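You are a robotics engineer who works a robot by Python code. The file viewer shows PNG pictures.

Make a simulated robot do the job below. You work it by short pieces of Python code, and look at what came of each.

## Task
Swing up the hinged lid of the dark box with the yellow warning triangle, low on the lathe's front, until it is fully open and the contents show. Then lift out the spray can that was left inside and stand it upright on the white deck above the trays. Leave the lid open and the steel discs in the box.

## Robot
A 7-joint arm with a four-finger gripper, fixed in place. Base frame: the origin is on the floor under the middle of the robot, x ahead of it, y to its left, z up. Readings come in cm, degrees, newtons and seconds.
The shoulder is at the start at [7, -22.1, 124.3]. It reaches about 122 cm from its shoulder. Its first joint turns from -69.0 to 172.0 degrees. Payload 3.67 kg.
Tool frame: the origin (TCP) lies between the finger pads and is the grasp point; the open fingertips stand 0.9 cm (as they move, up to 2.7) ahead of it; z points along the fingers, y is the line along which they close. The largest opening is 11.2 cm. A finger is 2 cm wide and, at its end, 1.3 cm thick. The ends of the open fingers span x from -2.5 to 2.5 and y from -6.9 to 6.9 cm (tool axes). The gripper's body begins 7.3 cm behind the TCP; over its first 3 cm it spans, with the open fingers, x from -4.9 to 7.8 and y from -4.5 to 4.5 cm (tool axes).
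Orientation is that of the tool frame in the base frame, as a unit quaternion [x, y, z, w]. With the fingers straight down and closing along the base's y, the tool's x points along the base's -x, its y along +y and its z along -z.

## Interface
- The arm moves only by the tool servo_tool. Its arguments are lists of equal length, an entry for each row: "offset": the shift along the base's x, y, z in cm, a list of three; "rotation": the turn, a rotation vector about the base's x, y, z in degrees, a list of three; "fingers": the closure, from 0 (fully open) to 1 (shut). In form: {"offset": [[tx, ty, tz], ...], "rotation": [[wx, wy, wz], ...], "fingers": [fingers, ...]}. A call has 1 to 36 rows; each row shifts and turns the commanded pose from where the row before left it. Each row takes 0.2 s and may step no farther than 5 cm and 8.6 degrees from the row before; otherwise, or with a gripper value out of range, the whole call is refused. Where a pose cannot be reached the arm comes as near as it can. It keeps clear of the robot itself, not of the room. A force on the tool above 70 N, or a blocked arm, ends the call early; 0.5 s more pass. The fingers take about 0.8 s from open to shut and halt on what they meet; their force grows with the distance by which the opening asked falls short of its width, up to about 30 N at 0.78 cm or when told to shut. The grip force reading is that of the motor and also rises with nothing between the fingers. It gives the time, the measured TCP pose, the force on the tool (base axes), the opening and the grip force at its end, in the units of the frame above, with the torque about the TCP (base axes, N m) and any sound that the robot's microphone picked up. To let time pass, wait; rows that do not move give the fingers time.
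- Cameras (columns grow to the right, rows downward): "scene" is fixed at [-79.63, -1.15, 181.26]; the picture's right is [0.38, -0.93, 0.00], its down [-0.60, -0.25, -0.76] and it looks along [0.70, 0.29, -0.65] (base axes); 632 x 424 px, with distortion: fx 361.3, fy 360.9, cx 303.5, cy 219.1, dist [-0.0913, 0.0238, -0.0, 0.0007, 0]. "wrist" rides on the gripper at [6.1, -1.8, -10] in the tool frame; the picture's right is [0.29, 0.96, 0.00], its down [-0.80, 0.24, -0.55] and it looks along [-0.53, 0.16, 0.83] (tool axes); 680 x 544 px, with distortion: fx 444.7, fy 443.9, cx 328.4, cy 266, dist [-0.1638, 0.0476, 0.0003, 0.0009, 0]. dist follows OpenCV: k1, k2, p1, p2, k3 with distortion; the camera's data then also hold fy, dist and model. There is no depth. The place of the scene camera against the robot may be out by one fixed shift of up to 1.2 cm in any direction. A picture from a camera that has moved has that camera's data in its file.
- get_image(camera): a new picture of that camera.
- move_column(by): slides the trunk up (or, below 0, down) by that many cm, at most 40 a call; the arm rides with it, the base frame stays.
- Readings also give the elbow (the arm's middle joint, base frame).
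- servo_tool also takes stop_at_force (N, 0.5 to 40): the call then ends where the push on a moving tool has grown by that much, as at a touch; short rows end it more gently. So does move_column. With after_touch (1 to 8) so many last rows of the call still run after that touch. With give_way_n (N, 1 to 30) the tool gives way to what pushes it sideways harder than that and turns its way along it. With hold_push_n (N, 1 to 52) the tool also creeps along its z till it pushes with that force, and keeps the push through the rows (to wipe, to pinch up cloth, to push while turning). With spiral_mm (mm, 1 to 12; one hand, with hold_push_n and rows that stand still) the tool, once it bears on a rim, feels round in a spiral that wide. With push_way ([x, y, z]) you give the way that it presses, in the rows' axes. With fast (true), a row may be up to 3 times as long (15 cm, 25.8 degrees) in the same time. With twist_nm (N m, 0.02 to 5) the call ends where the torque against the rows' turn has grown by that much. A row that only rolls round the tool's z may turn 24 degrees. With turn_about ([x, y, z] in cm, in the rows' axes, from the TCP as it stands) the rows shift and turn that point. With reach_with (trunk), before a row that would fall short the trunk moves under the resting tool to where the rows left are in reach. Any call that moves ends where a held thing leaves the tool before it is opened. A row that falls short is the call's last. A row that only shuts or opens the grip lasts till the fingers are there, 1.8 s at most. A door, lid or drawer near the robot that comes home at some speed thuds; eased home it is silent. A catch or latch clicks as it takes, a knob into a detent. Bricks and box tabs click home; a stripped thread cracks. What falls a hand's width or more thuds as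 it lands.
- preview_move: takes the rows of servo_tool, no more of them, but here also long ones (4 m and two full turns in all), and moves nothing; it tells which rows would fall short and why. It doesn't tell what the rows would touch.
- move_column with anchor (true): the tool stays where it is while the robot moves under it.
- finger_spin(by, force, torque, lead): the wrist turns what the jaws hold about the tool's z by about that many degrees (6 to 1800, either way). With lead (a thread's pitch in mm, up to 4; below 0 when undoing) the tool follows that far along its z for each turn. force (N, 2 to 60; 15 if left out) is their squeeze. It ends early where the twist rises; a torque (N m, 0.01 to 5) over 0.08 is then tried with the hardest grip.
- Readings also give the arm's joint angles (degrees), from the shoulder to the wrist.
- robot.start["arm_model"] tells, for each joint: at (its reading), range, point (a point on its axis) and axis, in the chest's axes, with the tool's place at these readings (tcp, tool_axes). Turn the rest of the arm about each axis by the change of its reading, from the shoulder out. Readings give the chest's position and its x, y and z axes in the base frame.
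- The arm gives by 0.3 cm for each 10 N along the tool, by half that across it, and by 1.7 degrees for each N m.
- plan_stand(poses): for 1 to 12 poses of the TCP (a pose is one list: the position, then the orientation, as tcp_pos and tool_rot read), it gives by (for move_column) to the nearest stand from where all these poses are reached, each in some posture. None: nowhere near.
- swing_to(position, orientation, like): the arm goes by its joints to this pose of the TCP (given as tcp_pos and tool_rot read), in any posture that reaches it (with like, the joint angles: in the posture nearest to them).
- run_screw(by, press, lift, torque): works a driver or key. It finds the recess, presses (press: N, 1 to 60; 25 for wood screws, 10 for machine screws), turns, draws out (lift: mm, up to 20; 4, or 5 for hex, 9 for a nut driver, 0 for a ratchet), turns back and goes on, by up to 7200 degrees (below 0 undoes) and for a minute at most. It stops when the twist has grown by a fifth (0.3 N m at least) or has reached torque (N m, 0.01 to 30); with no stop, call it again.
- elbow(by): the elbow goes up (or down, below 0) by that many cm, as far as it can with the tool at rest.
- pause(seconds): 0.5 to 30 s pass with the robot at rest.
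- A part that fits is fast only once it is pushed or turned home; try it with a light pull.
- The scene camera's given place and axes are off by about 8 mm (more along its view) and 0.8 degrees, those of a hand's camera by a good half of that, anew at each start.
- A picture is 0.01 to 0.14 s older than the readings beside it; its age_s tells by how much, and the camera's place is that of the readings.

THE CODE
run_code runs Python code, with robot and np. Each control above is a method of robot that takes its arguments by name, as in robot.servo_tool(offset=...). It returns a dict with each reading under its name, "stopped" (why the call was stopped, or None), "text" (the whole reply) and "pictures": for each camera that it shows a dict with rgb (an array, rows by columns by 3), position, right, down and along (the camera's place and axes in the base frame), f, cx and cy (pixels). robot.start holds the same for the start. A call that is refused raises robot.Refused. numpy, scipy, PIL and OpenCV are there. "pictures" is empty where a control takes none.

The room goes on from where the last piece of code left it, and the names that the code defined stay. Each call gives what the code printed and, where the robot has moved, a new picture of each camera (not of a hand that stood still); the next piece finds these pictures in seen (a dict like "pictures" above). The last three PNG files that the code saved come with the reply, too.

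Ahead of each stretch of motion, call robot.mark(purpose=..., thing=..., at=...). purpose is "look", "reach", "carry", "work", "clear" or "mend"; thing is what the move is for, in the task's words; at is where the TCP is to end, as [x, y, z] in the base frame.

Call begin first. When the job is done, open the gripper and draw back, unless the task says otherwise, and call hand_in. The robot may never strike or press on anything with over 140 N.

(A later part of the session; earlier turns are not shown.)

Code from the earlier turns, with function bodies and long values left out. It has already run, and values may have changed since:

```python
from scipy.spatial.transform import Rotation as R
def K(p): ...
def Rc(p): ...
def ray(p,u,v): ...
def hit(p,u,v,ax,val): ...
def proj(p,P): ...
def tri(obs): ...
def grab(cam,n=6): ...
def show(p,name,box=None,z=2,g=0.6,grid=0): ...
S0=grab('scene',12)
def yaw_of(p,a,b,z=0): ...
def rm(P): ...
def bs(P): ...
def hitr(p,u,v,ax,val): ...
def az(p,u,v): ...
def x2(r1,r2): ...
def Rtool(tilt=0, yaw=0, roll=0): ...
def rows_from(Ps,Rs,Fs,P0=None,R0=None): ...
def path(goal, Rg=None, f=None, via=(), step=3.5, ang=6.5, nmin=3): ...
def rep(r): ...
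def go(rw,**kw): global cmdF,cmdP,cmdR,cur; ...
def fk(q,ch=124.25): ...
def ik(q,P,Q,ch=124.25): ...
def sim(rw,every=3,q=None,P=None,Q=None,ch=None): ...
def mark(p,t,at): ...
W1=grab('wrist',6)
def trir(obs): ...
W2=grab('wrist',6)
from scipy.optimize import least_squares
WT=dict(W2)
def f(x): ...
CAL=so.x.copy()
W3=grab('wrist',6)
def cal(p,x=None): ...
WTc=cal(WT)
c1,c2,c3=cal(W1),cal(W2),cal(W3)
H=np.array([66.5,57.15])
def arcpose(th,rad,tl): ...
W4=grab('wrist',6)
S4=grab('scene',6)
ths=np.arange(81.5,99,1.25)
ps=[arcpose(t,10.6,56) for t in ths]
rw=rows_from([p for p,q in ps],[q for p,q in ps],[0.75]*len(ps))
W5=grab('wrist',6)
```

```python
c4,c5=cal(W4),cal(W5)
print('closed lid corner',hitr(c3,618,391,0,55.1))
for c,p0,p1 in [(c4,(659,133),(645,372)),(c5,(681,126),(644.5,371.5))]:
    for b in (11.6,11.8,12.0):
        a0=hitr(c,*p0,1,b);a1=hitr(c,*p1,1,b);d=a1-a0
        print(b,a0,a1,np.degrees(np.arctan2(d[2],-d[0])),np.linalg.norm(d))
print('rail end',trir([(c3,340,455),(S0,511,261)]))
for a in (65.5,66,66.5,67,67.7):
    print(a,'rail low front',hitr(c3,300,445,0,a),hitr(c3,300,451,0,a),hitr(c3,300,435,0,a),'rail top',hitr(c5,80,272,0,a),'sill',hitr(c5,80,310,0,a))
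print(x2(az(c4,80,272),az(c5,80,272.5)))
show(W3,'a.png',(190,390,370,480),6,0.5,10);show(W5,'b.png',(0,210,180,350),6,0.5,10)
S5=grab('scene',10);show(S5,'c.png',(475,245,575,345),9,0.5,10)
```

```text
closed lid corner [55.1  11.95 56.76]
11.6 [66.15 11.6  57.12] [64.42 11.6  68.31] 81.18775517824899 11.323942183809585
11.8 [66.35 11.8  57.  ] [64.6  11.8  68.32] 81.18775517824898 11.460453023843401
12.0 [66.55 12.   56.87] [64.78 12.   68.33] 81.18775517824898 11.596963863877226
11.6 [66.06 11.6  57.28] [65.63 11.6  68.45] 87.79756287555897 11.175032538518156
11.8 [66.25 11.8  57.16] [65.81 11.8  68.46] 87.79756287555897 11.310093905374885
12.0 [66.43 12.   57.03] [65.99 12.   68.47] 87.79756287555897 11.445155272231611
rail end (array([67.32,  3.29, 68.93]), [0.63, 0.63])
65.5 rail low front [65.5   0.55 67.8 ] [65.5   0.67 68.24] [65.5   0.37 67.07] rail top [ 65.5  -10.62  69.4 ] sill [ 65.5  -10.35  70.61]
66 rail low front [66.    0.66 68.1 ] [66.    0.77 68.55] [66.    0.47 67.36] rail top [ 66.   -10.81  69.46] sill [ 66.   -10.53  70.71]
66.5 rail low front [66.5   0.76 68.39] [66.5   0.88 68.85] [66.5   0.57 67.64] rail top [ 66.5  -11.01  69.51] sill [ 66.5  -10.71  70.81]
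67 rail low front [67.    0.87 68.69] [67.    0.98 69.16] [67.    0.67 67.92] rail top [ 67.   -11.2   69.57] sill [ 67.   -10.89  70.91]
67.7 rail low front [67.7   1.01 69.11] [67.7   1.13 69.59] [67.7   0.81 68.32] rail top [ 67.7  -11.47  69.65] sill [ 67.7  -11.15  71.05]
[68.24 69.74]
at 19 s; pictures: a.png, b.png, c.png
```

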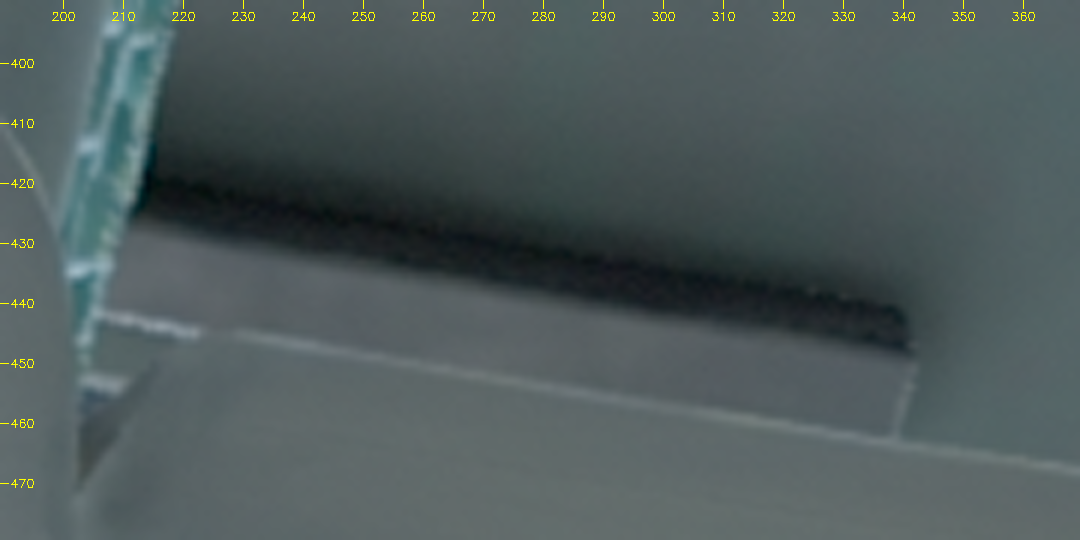

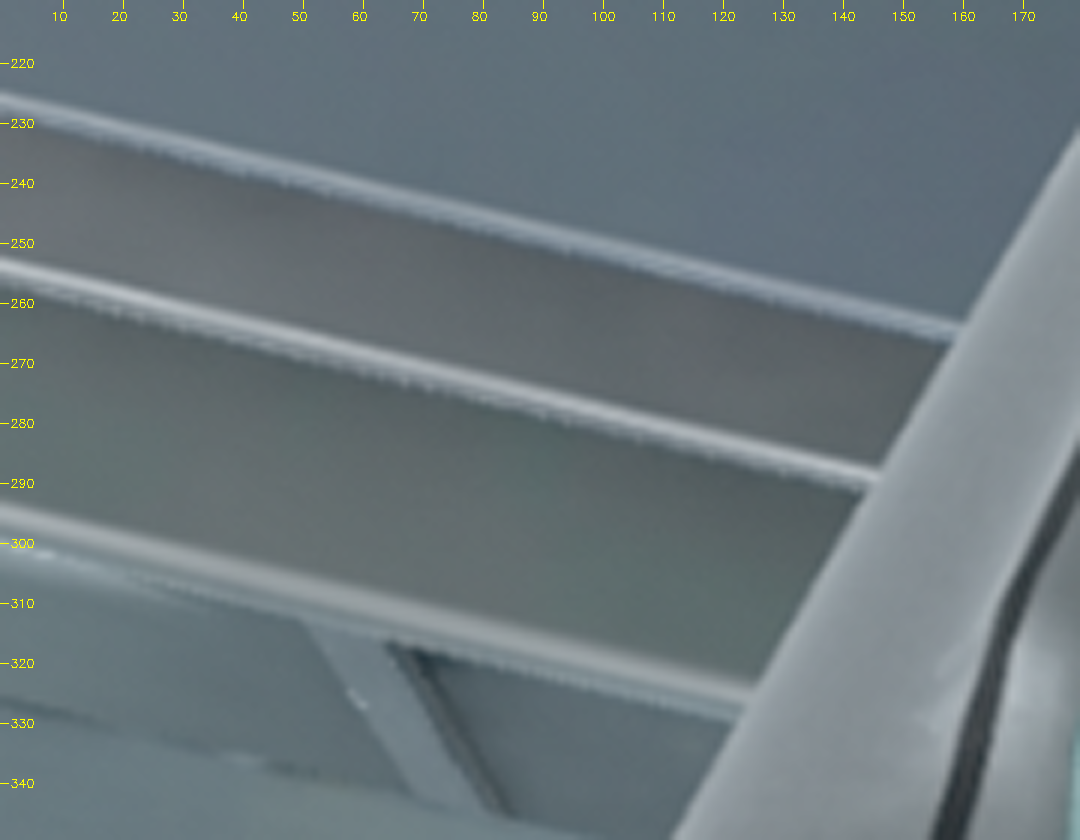

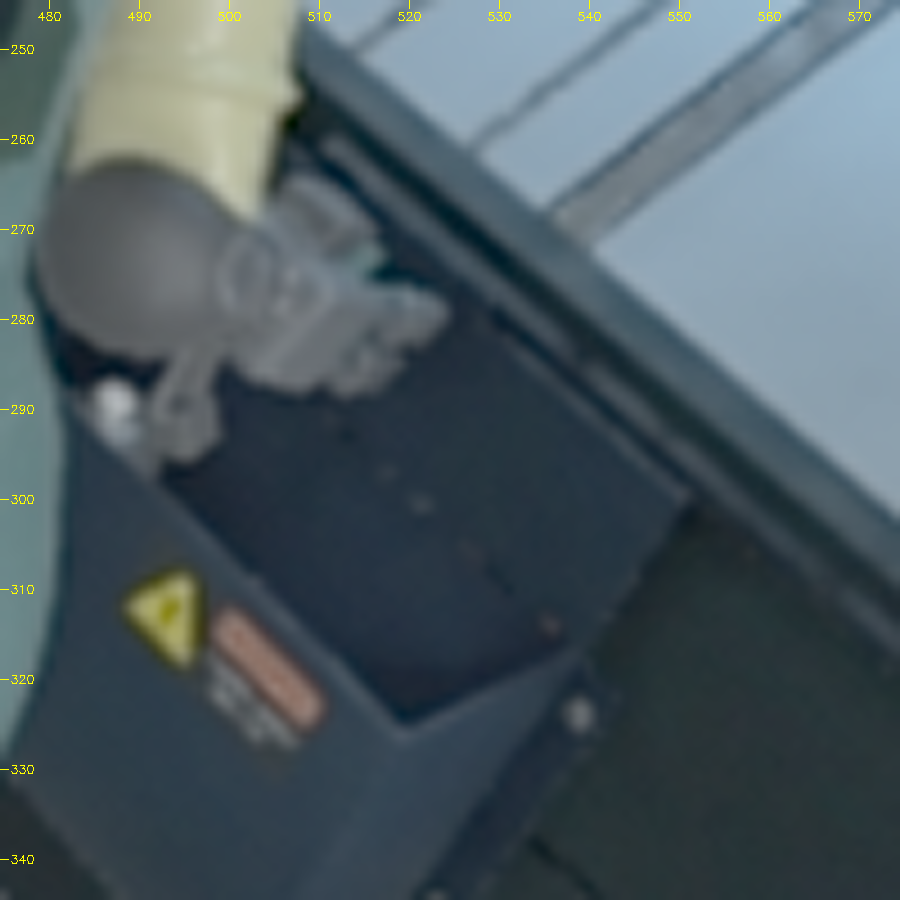

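```python
rw=path([58.5,2.5,68],Rtool(4,-0.3),0.1,via=[[56,-2,68]],step=2.0,ang=6.5)
print(robot.preview_move(**rw)['text']);sim(rw)
mark('reach','spray can',[58.5,2.5,68])
r=go(rw)
W6=grab('wrist',8);S6=grab('scene',10)
show(W6,'a.png',None,2,0.5,50);show(S6,'b.png',(455,235,565,365),7,0.5,10)
```

```text
every row is in reach
1 [61. -3. 67.] q [ 88.   8.  -9. 129.  22.  84.  29.] elb [ 63.  19. 119.] wr [44. -3. 81.] 0.0
4 [59. -2. 68.] q [ 95.  10. -10. 133.  13.  68.  28.] elb [ 64.  18. 125.] wr [46. -2. 85.] 0.0
7 [58.  0. 68.] q [104.  14. -10. 131.   2.  43.  27.] elb [ 65.  14. 133.] wr [51.  0. 89.] 0.0
10 [59.  2. 68.] q [109.  19. -10. 126.  -4.  22.  27.] elb [ 67.   9. 137.] wr [57.  3. 90.] 0.0
stopped None | tcp room [58.6   2.61 67.88] z [ 0.08  0.   -1.  ] x [-1.   -0.   -0.08] | F room [ 0.56 -0.29 -0.4 ] T [-0.01 -0.02  0.02] | w 10.09 0.0 | elbow [ 66.78   9.34 136.83] [108.8, 18.9, -9.5, 126.3, -3.9, 22.6, 26.8] chest 124.22
    joints allow a turn about the tool's z of: [240.0, -160.0]
at 21 s; pictures: scene, wrist, a.png, b.png
```

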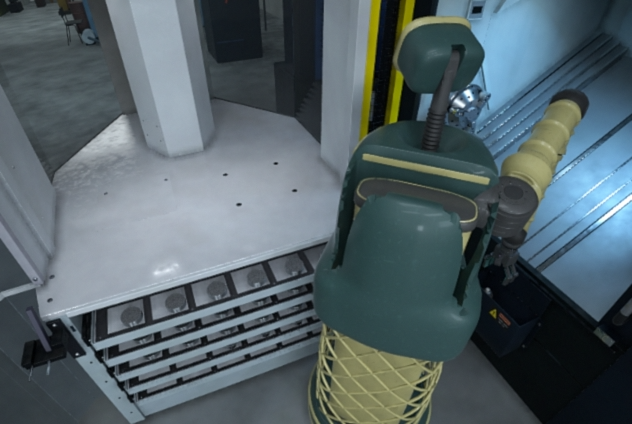

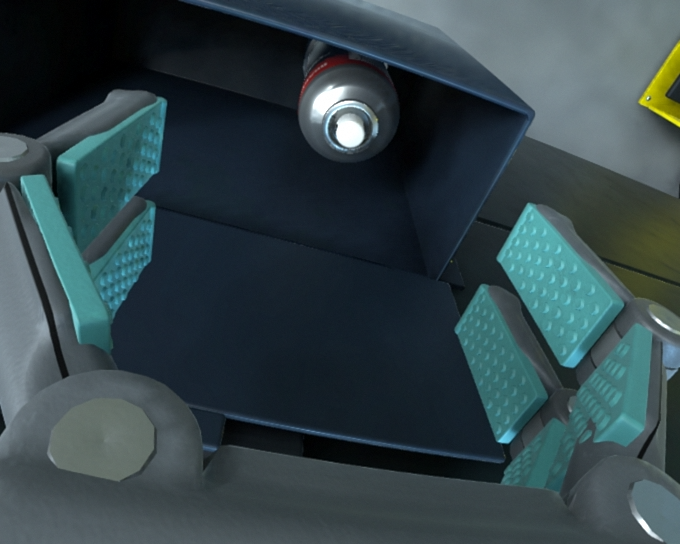

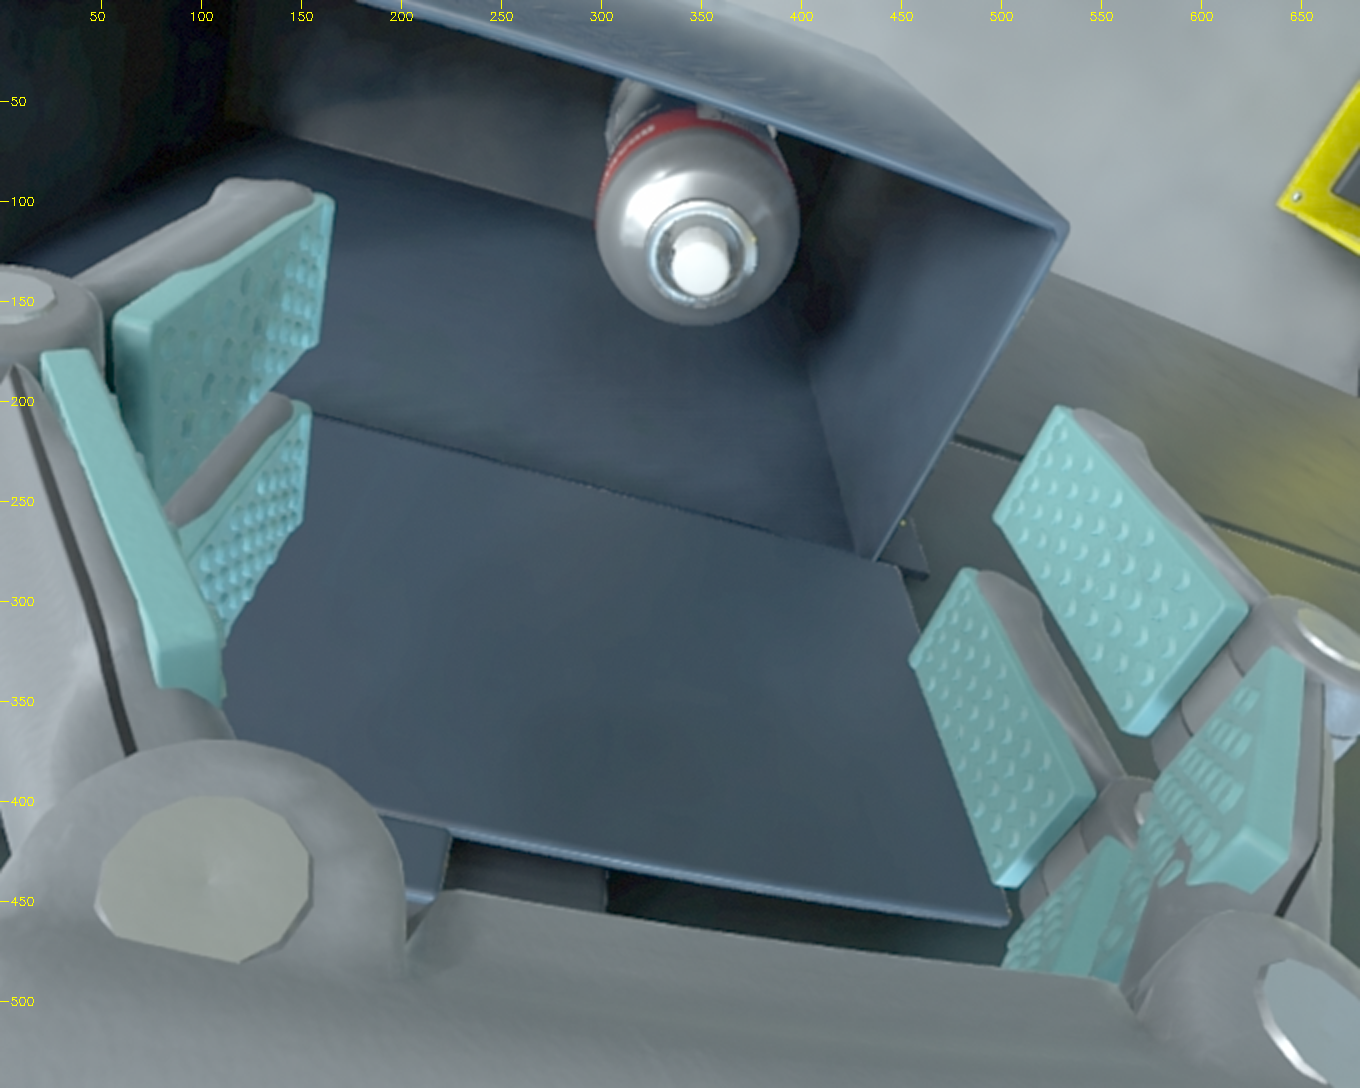

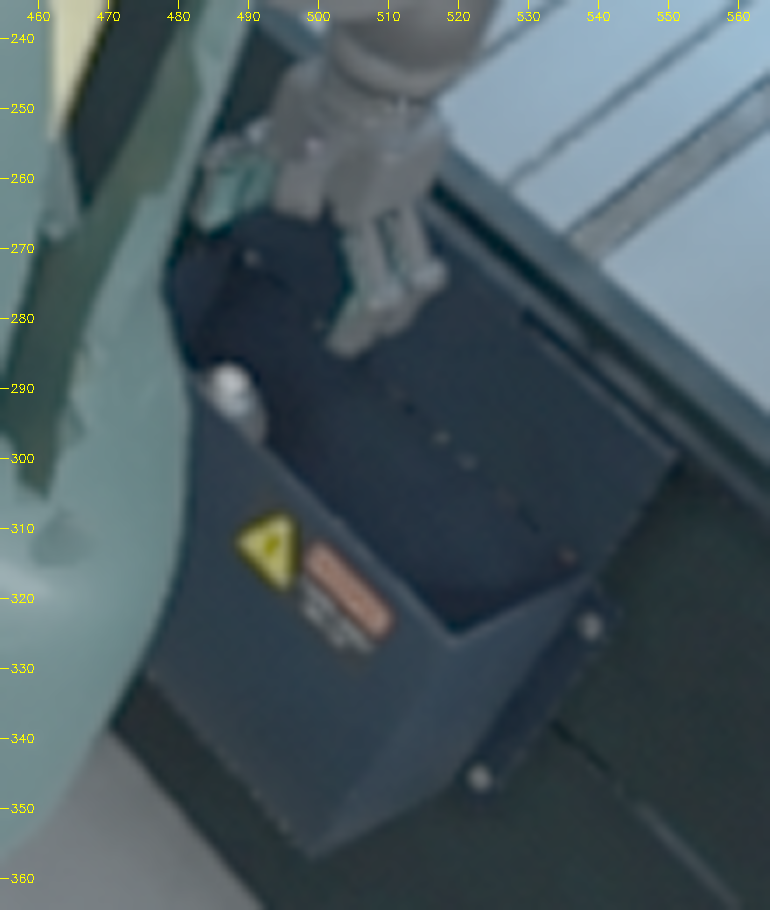

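```python
c6=cal(W6)
print('rim corner',hitr(c6,534,112,2,56.65),'inner',hitr(c6,527,115,2,56.65),hitr(c6,434,278,2,56.65),hitr(c6,300,35,2,56.65),'lid',hitr(c6,448,282,2,57.05),hitr(c6,503,458,2,68.47))
# calibrate scene camera on box points
kn=[([55.05,-6.0,50.6],(493.3,312.3)),([55.0,-17.7,56.65],(519.5,326)),([66.0,-17.9,68.47],(551.3,299.7)),([66.45,10.74,57.15],(488.5,268.5)),([55.05,-8.44,53.36],(498.8,313.8))]
def sc_cal(p,x):
    q=dict(p);q['position']=p['position']+x[:3];Rr=R.from_rotvec(x[3:],degrees=True)
    for k in('right','down','along'):q[k]=Rr.apply(p[k])
    return q
def f(x): return np.r_[(proj(sc_cal(S0,x),[bs(k) for k,_ in kn])-[u for _,u in kn]).ravel()/0.5,x[:3]/0.6,x[3:]/0.5]
so=least_squares(f,np.zeros(6));SC=so.x;print(so.x,so.fun)
Sc=sc_cal(S0,SC)
N,e=trir([(c6,349.5,133),(Sc,487.3,288.3)]);print('nozzle',N,e)
for z in (48,49,50,51,52,53):
    l=hitr(c6,297,112,2,z);r_=hitr(c6,399.5,112,2,z);t=hitr(c6,348,162,2,z);print(z,(l+r_)/2,np.linalg.norm(l-r_),t,'cup',hitr(c6,350,126,2,z),np.linalg.norm(hitr(c6,322,126,2,z)-hitr(c6,378,126,2,z)))
print('floor back',[hitr(c6,250,96,0,a) for a in (66.5,67,67.4)], 'box bottom',hitr(c1,178,27,0,55.05),hitr(c1,457,113,0,55.05))
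show(W6,'a.png',(280,20,420,175),7,0.6,10)
```

```text
rim corner [55.6  11.43 56.65] inner [55.85 11.18 56.65] [66.44 11.04 56.65] [55.72 -0.03 56.65] lid [66.19 11.77 57.05] [65.87 11.79 68.47]
[ 0.47  0.31 -0.31  0.13 -0.05  0.21] [-0.53  1.38 -0.88  0.02 -1.42 -1.19  1.77  0.46  1.25 -0.61  0.79  0.51 -0.52  0.25 -0.11  0.43]
nozzle [60.46  4.01 53.4 ] [0.19, 0.19]
48 [61.08  4.05 48.  ] 6.820658351822344 [64.58  5.17 48.  ] cup [62.    4.48 48.  ] 3.7855858420540613
49 [60.77  3.93 49.  ] 6.586943539752909 [64.15  5.01 49.  ] cup [61.66  4.34 49.  ] 3.6558699938160397
50 [60.46  3.81 50.  ] 6.353228727683473 [63.72  4.85 50.  ] cup [61.32  4.21 50.  ] 3.526154145578018
51 [60.15  3.69 51.  ] 6.119513915614038 [63.29  4.69 51.  ] cup [60.98  4.07 51.  ] 3.396438297339997
52 [59.84  3.57 52.  ] 5.885799103544603 [62.86  4.53 52.  ] cup [60.64  3.94 52.  ] 3.2667224491019757
53 [59.54  3.45 53.  ] 5.652084291475167 [62.43  4.38 53.  ] cup [60.3  3.8 53. ] 3.1370066008639514
floor back [array([66.5 , -3.87, 34.32]), array([67.  , -4.02, 32.83]), array([67.4 , -4.14, 31.65])] box bottom [ 55.05 -17.88  32.81] [55.05 11.03 33.91]
at 21 s; pictures: a.png
```

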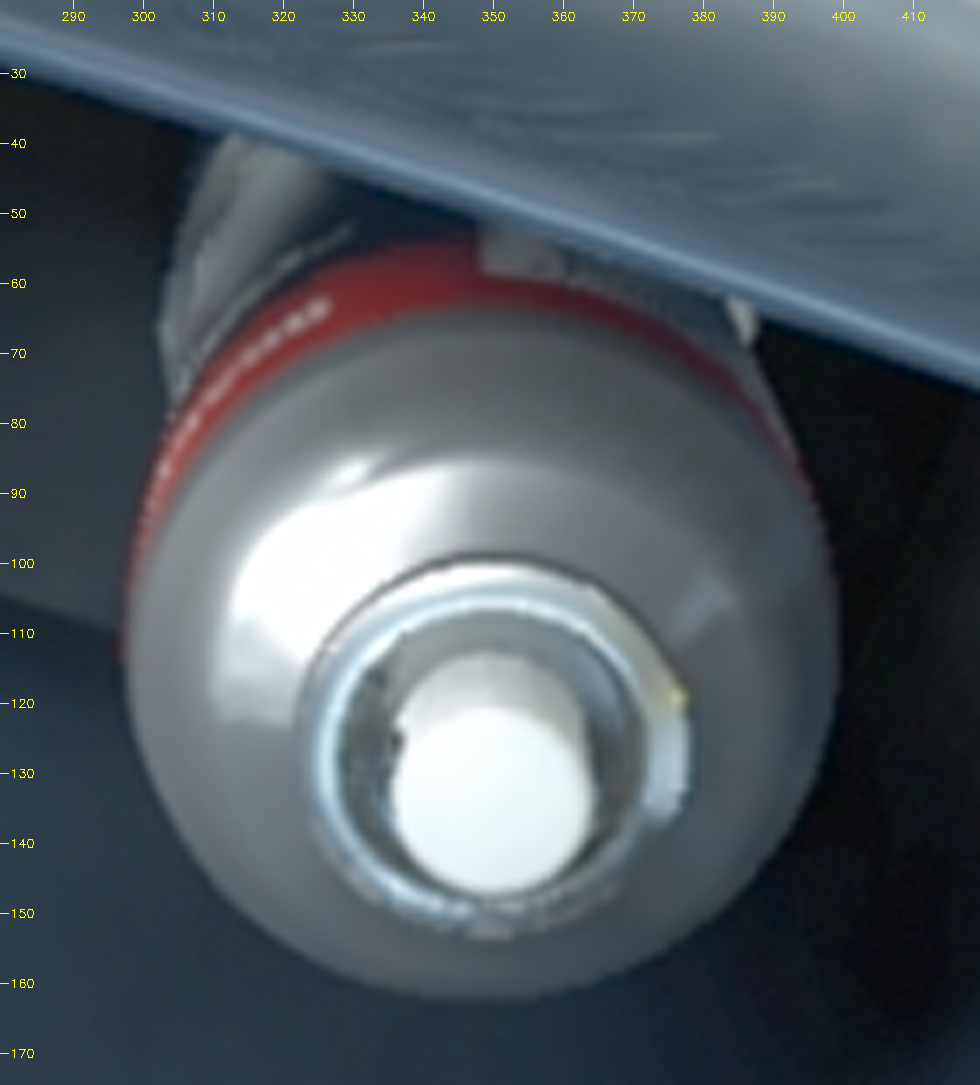

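```python
print('knuckle w2.75',hit(WTc,498,242,0,2.55),hit(WTc,530,262,0,2.45),hit(WTc,233,172,0,2.55),hit(WTc,189,172,0,2.45))
print('knuckle w10.1',hit(WTc,666,319,0,2.55),hit(WTc,4,146,0,2.55),'tip',hit(WTc,528,202,0,2.5),'pad end',hit(WTc,615,305,0,2.5))
print('hub',hit(WTc,103,438,0,2.7))
rw=path([60.3,3.9,58.5],Rtool(2,-0.3),0.26,via=[[60,3.8,64]],step=2.0,nmin=6)
print(robot.preview_move(**rw)['text']);sim(rw)
mark('reach','spray can',[60.3,3.9,58.5])
r=go(rw)
W7=grab('wrist',8);S7=grab('scene',10)
show(W7,'a.png',None,2,0.5,50);show(S7,'b.png',(455,215,565,345),7,0.5,10)
```

```text
knuckle w2.75 [ 2.55  2.74 -2.03] [ 2.45  3.46 -2.32] [ 2.55 -2.65 -2.13] [ 2.45 -3.39 -2.37]
knuckle w10.1 [ 2.55  6.39 -3.33] [ 2.55 -6.25 -3.26] tip [2.5  5.   1.36] pad end [ 2.5   5.08 -3.24]
hub [ 2.7  -2.68 -7.77]
every row is in reach
1 [59.  3. 67.] q [108.  19.  -9. 125.  -4.  22.  27.] elb [ 67.   9. 136.] wr [57.  3. 89.] 0.0
4 [60.  4. 63.] q [103.  20.  -7. 120.  -4.  20.  27.] elb [ 68.  10. 132.] wr [59.  4. 85.] 0.0
7 [60.  4. 58.] q [ 98.  20.  -5. 114.  -4.  19.  28.] elb [ 68.  10. 128.] wr [60.  4. 81.] 0.0
stopped None | tcp room [60.31  3.87 58.5 ] z [ 0.04  0.01 -1.  ] x [-1.    0.   -0.04] | F room [ 0.49 -0.5   0.4 ] T [-0.01  0.   -0.02] | w 8.48 0.2 | elbow [ 68.47   8.88 127.92] [98.3, 21.0, -4.7, 114.5, -4.4, 19.0, 26.9] chest 124.22
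    joints allow a turn about the tool's z of: [240.0, -180.0]
at 23 s; pictures: scene, wrist, a.png, b.png
```

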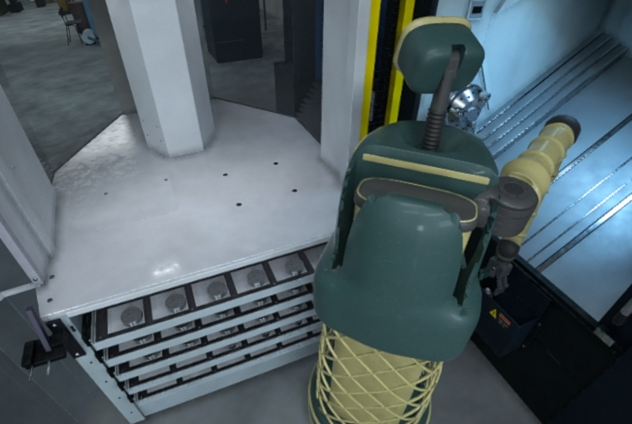

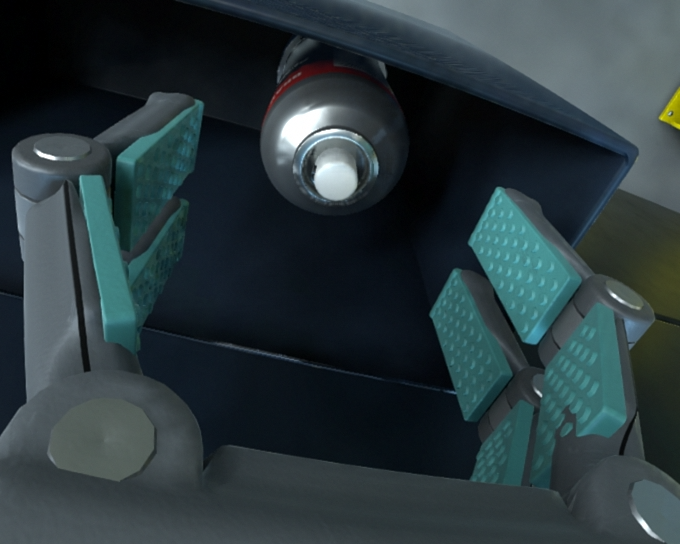

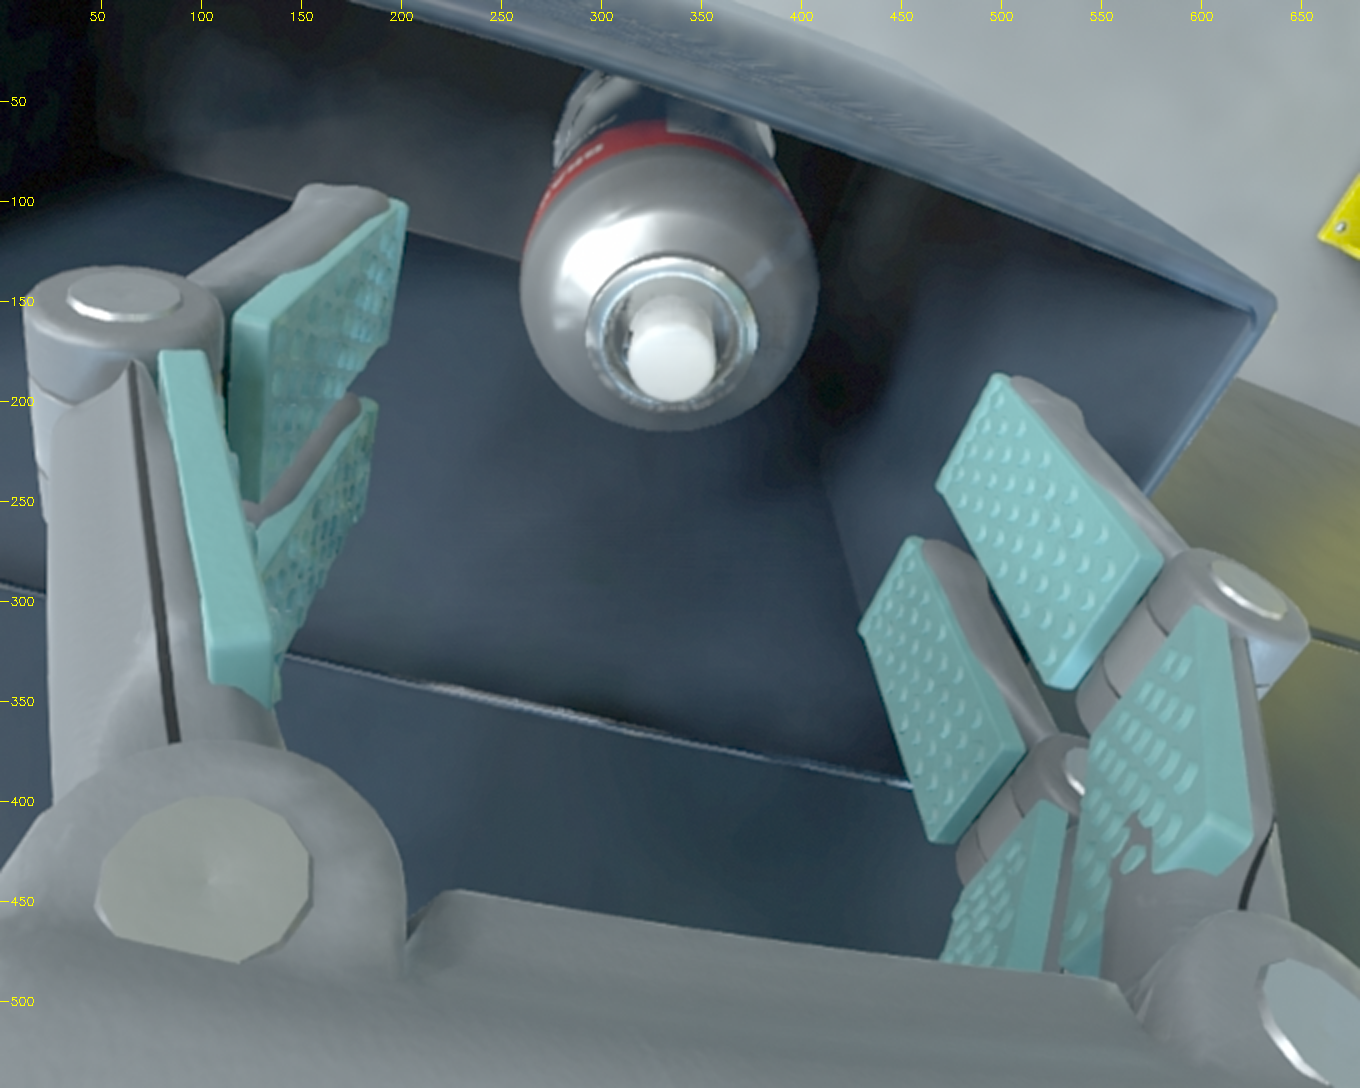

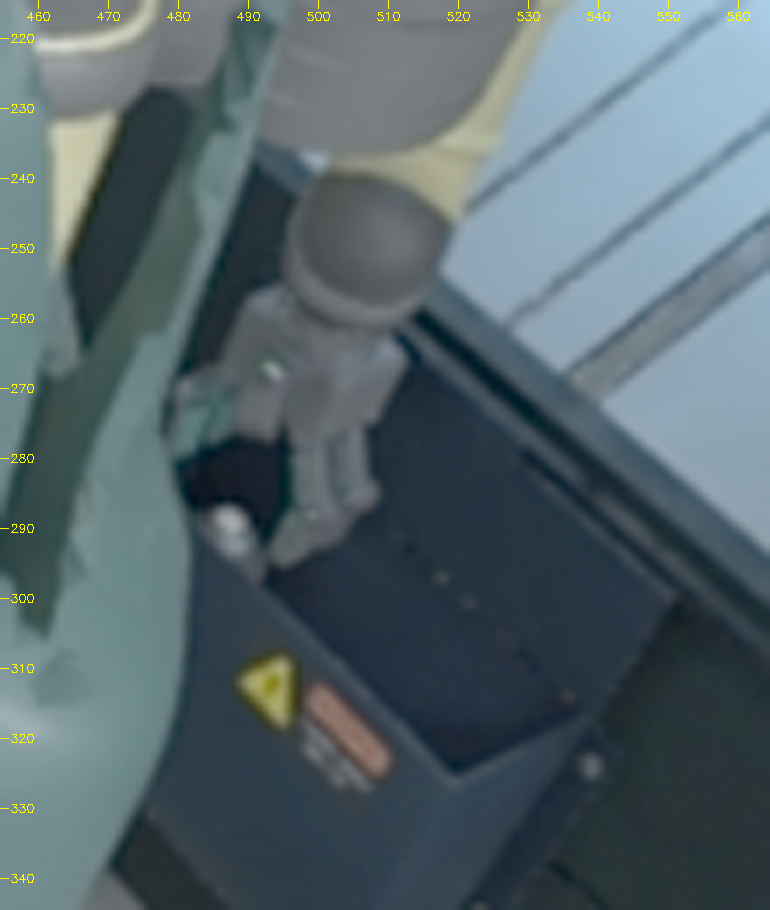

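```python
c7=cal(W7)
print('nozzle',trir([(c6,349.7,133.7),(c7,335.3,181)]),trir([(c6,349.7,133.7),(c7,335.3,181),(Sc,487.3,288.3)]))
print('rim',trir([(c6,527,115),(c7,626,157)]))
sil6=[(297.3,115),(304,139),(322,156),(348,162.3),(375,155),(393,137),(399.5,113)]
sil7=[(259.3,145),(269,180),(297,206),(335,214.7),(372,204),(399,178),(408.7,141)]
def f(x): return [np.linalg.norm(hitr(c,*uv,2,x[2])[:2]-x[:2])-x[3] for c,sl in((c6,sil6),(c7,sil7)) for uv in sl]
so=least_squares(f,[60.6,4,49,3.3]);print(so.x,so.fun)
print('red top',hitr(c7,330,72.5,0,so.x[0]-3.1),'red bottom',hitr(c7,328,60,0,so.x[0]-3.1))
print('rim in',hitr(c7,626,157,2,56.65),hitr(c7,571,238,2,56.65),'hinge',hitr(c7,300,360,2,57.0))
print('knuckle',hit(WTc,654,315,0,2.45),'tip',hit(WTc,497,186,0,2.5))
# deck
for z in (80,84,88):
    print(z,[hitr(Sc,u,v,2,z) for u,v in [(42,319),(333,236),(170,157),(204,151),(320,160),(345,185),(55,250),(239,204.5),(294.5,190.5)]])
print('cab floor',hitr(Sc,145,420,2,0),hitr(Sc,135,424,2,0))
show(S0,'a.png',(0,230,340,424),4,0.8,20)
show(S0,'b.png',(130,0,440,280),4,0.9,20)
```

```text
nozzle (array([60.59,  3.93, 53.4 ]), [0.06, 0.06]) (array([60.56,  4.04, 53.31]), [0.16, 0.07, 0.22])
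rim (array([55.9 , 11.24, 56.54]), [0.03, 0.03])
[60.83  3.99 49.68  3.21] [ 0.05  0.06  0.02 -0.03 -0.04 -0.04 -0.04 -0.07 -0.04 -0.    0.02  0.02  0.05  0.05]
red top [57.73  2.96 49.89] red bottom [57.73  2.88 47.39]
rim in [55.92 11.16 56.65] [58.8  11.11 56.65] hinge [66.04  4.27 57.  ]
knuckle [ 2.45  6.3  -3.12] tip [2.5  4.19 1.91]
80 [array([-111.28,   40.94,   80.  ]), array([-2.31, 38.74, 80.  ]), array([-55.5 , 131.58,  80.  ]), array([-36.75, 130.15,  80.  ]), array([18.56, 94.74, 80.  ]), array([19.62, 68.79, 80.  ]), array([-109.89,   76.2 ,   80.  ]), array([-31.87,  74.56,  80.  ]), array([-4.62, 74.4 , 80.  ])]
84 [array([-109.11,   37.12,   84.  ]), array([-4.45, 35.  , 84.  ]), array([-55.53, 124.16,  84.  ]), array([-37.53, 122.79,  84.  ]), array([15.59, 88.78, 84.  ]), array([16.61, 63.86, 84.  ]), array([-107.76,   70.98,   84.  ]), array([-32.84,  69.4 ,  84.  ]), array([-6.67, 69.25, 84.  ])]
88 [array([-106.93,   33.29,   88.  ]), array([-6.59, 31.26, 88.  ]), array([-55.57, 116.74,  88.  ]), array([-38.3 , 115.43,  88.  ]), array([12.62, 82.82, 88.  ]), array([13.6 , 58.93, 88.  ]), array([-105.64,   65.76,   88.  ]), array([-33.81,  64.24,  88.  ]), array([-8.72, 64.1 , 88.  ])]
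cab floor [-100.99   33.52    0.  ] [-105.74   33.39   -0.  ]
at 23 s; pictures: a.png, b.png
```

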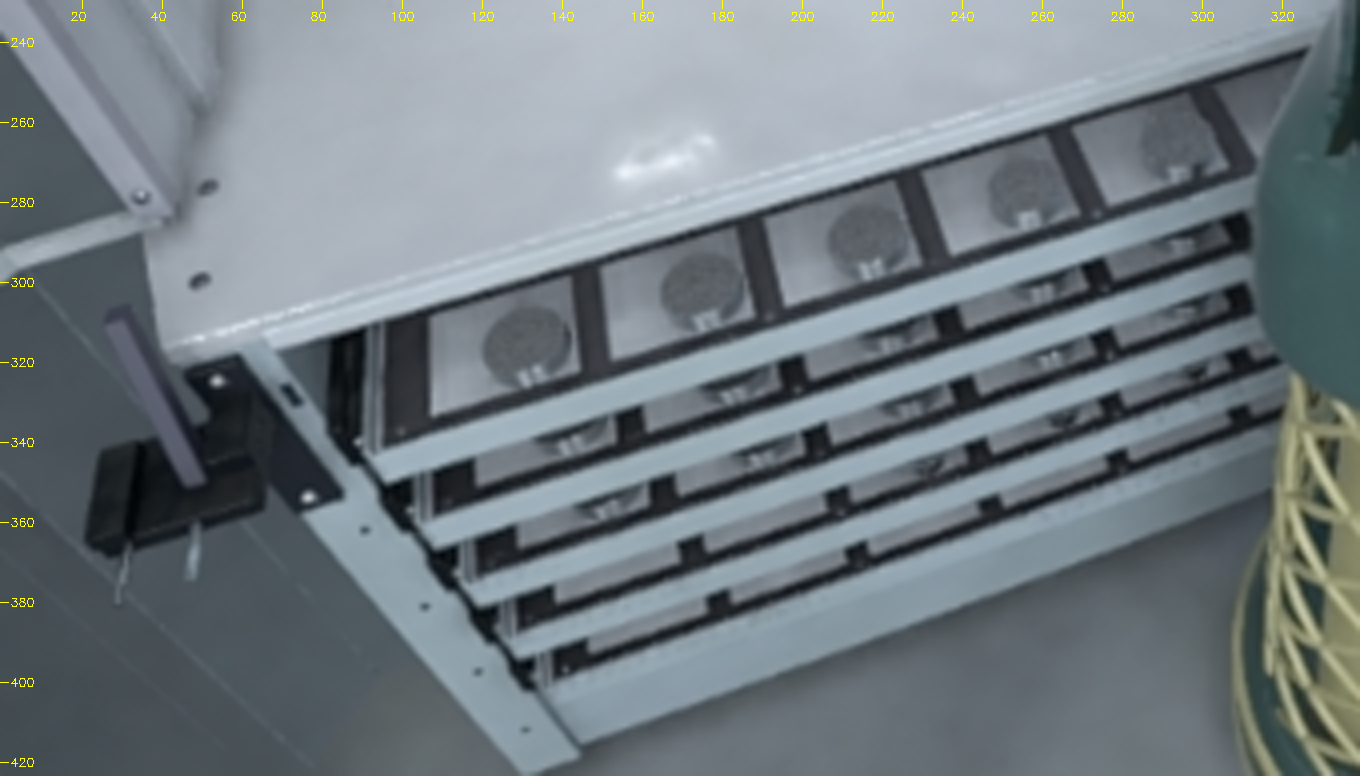

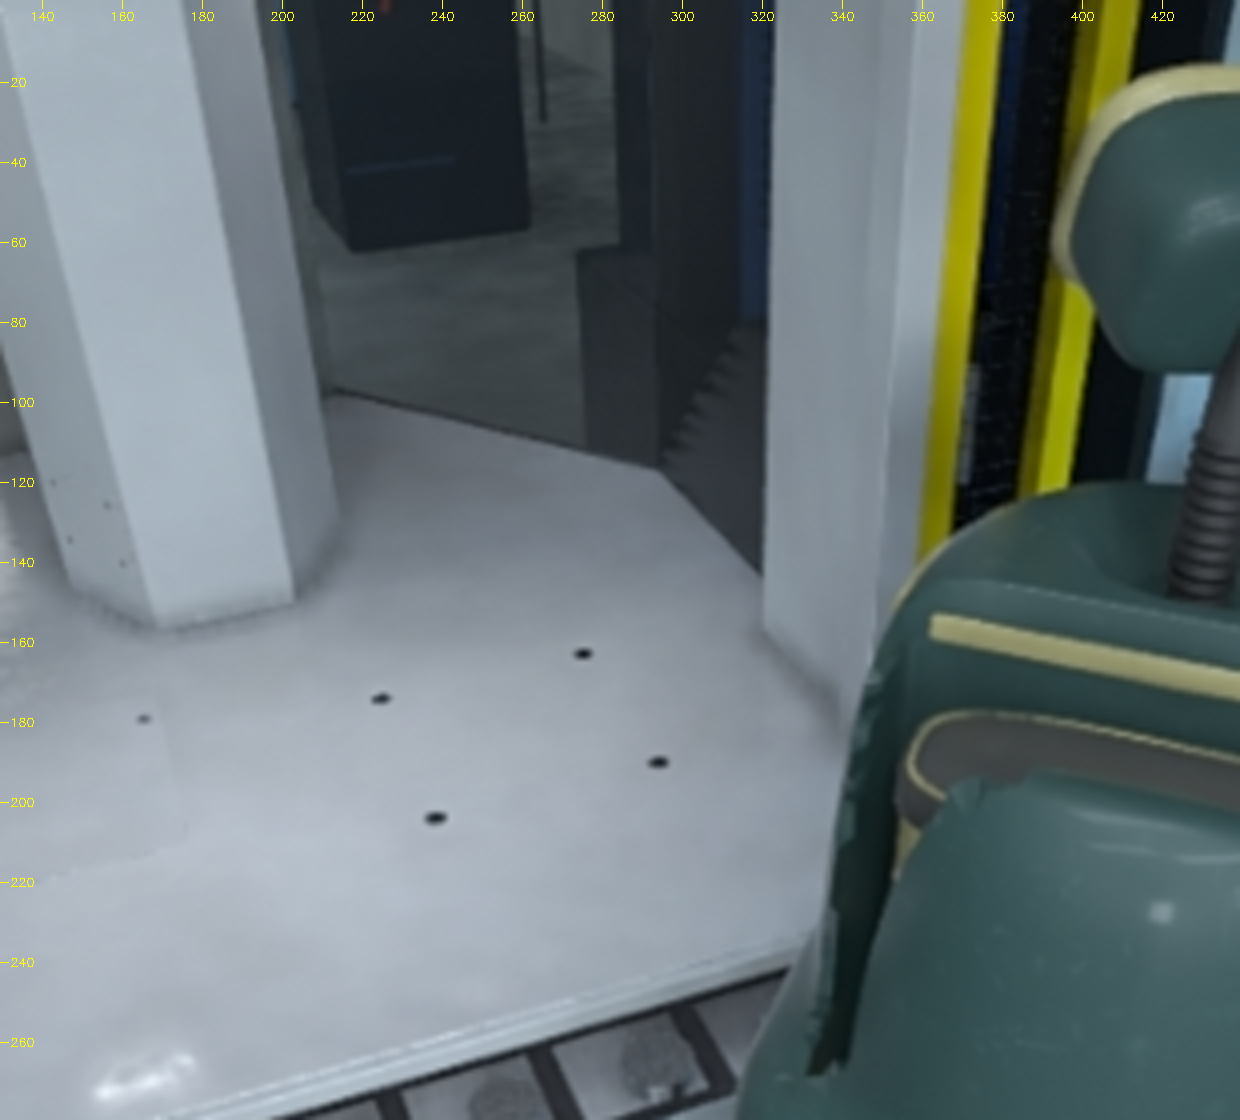

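```python
G=[60.6,3.97,49.5]
rw=path(G,None,0.28,step=1.5,nmin=6)
mark('reach','spray can',G)
r=go(rw,stop_at_force=5)
W8=grab('wrist',8)
show(W8,'a.png',None,2,0.5,50)
```

```text
stopped None | tcp room [60.61  3.83 49.47] z [ 0.04  0.01 -1.  ] x [-1.    0.   -0.04] | F room [ 0.69 -0.72  0.3 ] T [ 0.01 -0.02  0.03] | w 8.18 0.1 | elbow [ 68.14   8.7  118.86] [87.7, 21.3, -0.9, 104.1, -4.4, 18.4, 27.0] chest 124.22
    joints allow a turn about the tool's z of: [240.0, -170.0]
at 27 s; pictures: scene, wrist, a.png
```

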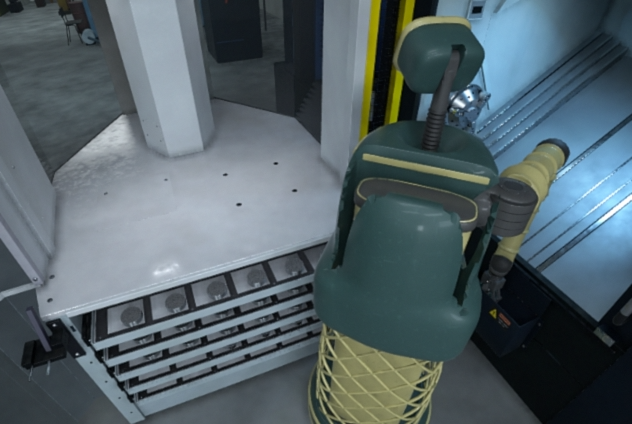

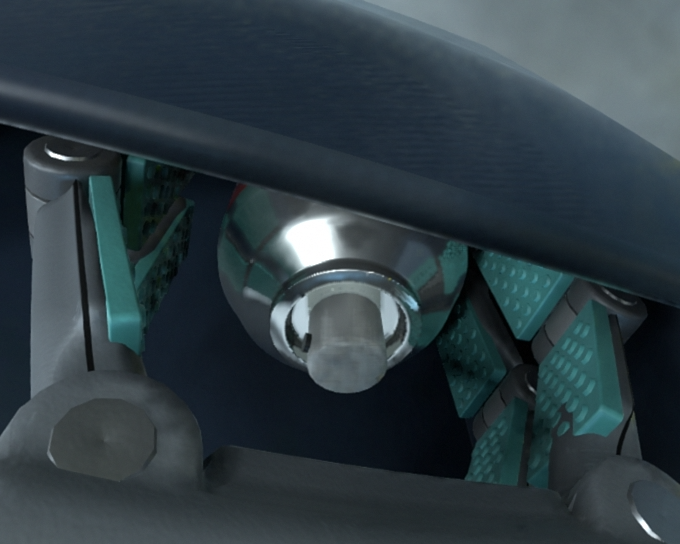

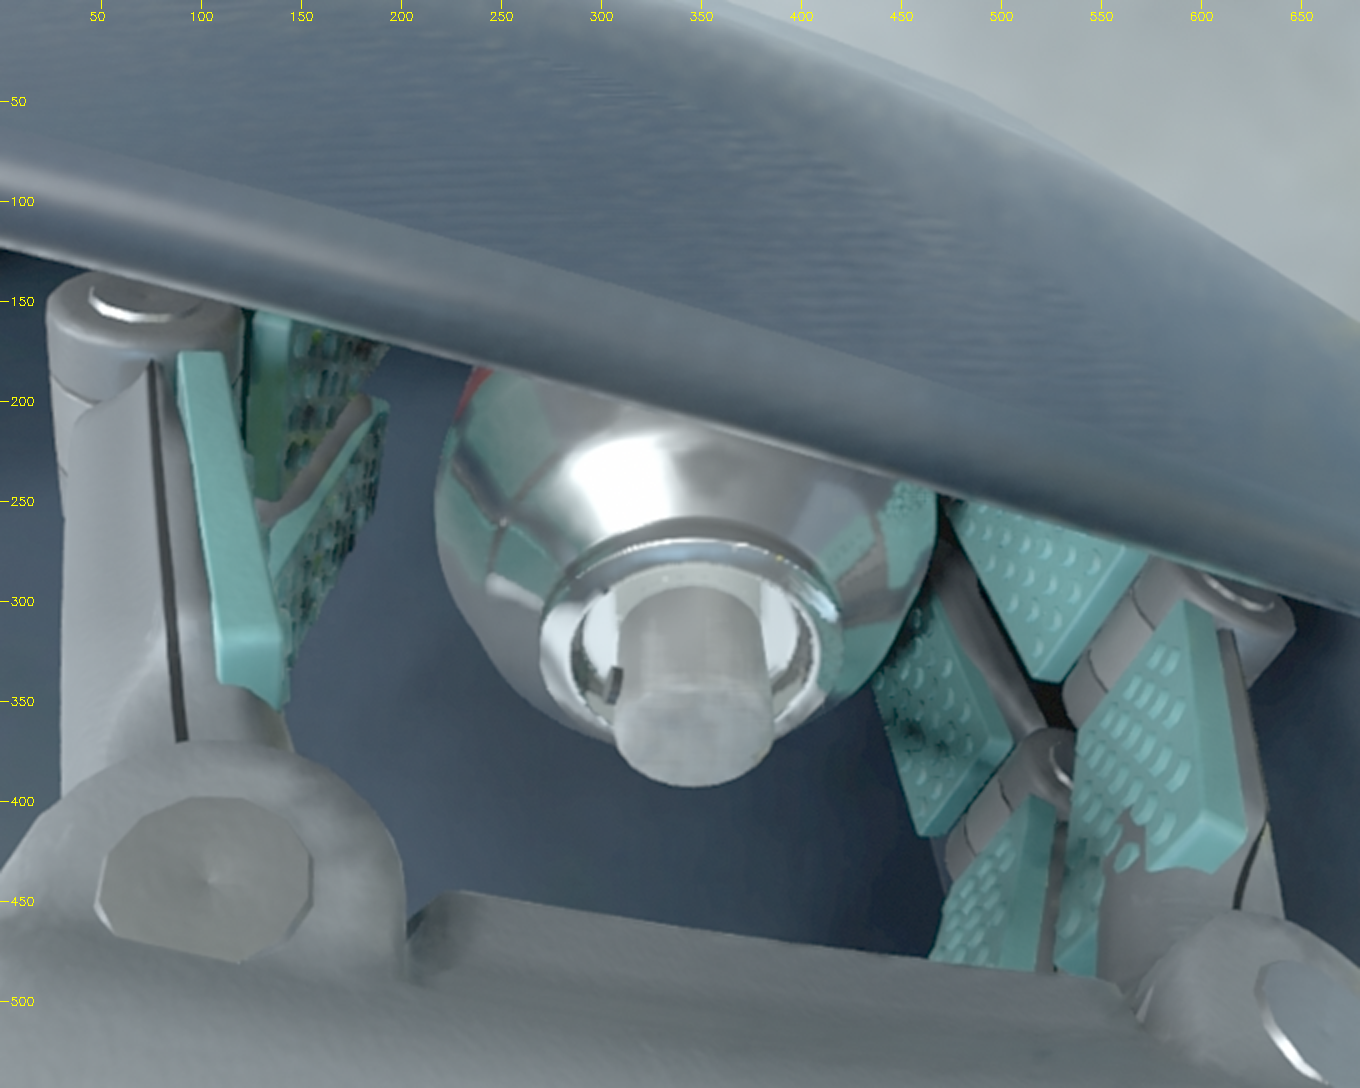

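```python
c8=cal(W8)
print('nozzle',trir([(c6,349.7,133.7),(c7,335.3,181),(c8,346.5,365)]))
mark('reach','spray can',G)
r=go(dict(offset=[[0,0,0]]*3,rotation=[[0,0,0]]*3,fingers=[0.42,1,1]))
W9=grab('wrist',4)
```

```text
nozzle (array([60.66,  4.  , 53.18]), [0.1, 0.03, 0.08])
stopped None | tcp room [60.56  3.85 49.48] z [ 0.03  0.01 -1.  ] x [-1.    0.   -0.03] | F room [-0.56  0.43  1.4 ] T [0.   0.03 0.03] | w 6.43 29.6 | elbow [ 68.34   8.81 118.72] [87.7, 21.4, -0.8, 104.1, -4.4, 18.3, 27.0] chest 124.22
    mean force: [0.03, 0.17, 0.65]
    joints allow a turn about the tool's z of: [240.0, -170.0]
at 29 s; pictures: scene, wrist
```

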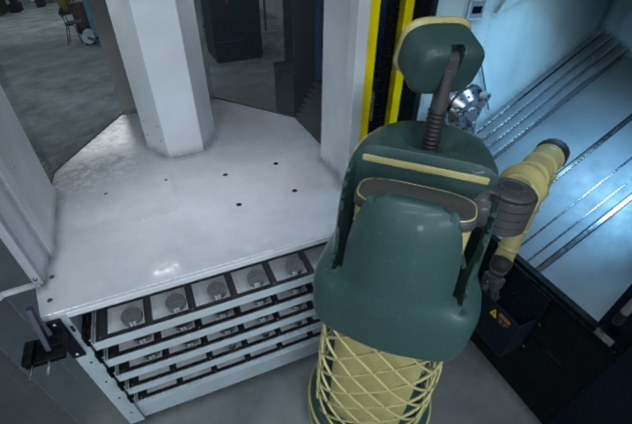

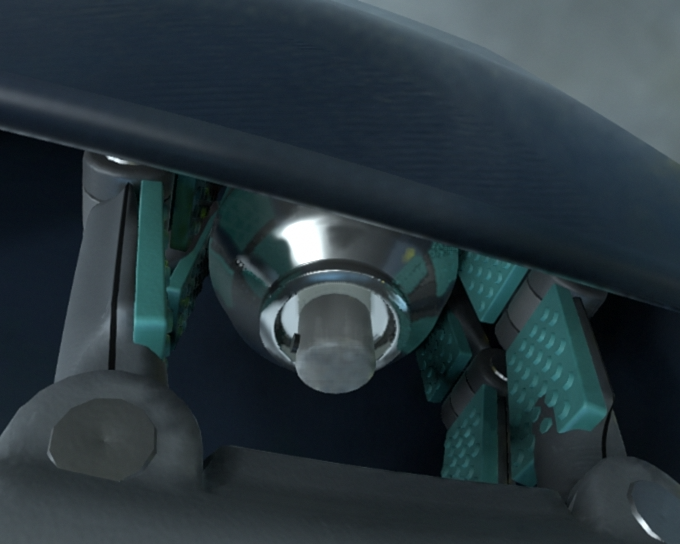

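```python
rw=path([60.5,4,78],None,1,step=3.0)
print(robot.preview_move(**rw)['text'])
mark('carry','spray can',[60.5,4,78])
r=go(rw)
W10=grab('wrist',8);S10=grab('scene',10)
show(W10,'a.png',None,2,0.5,50);show(S10,'b.png',(455,215,565,345),7,0.5,10)
```

```text
every row is in reach
stopped None | tcp room [60.64  4.17 78.01] z [ 0.03  0.01 -1.  ] x [-1.    0.   -0.03] | F room [-1.06 -0.05 -3.6 ] T [-0.06 -0.01  0.01] | w 6.43 29.7 | elbow [ 63.44   6.17 148.02] [122.8, 18.6, -13.0, 130.4, -5.3, 11.7, 26.8] chest 124.66
    joints allow a turn about the tool's z of: [240.0, -210.0]
at 31 s; pictures: scene, wrist, a.png, b.png
```

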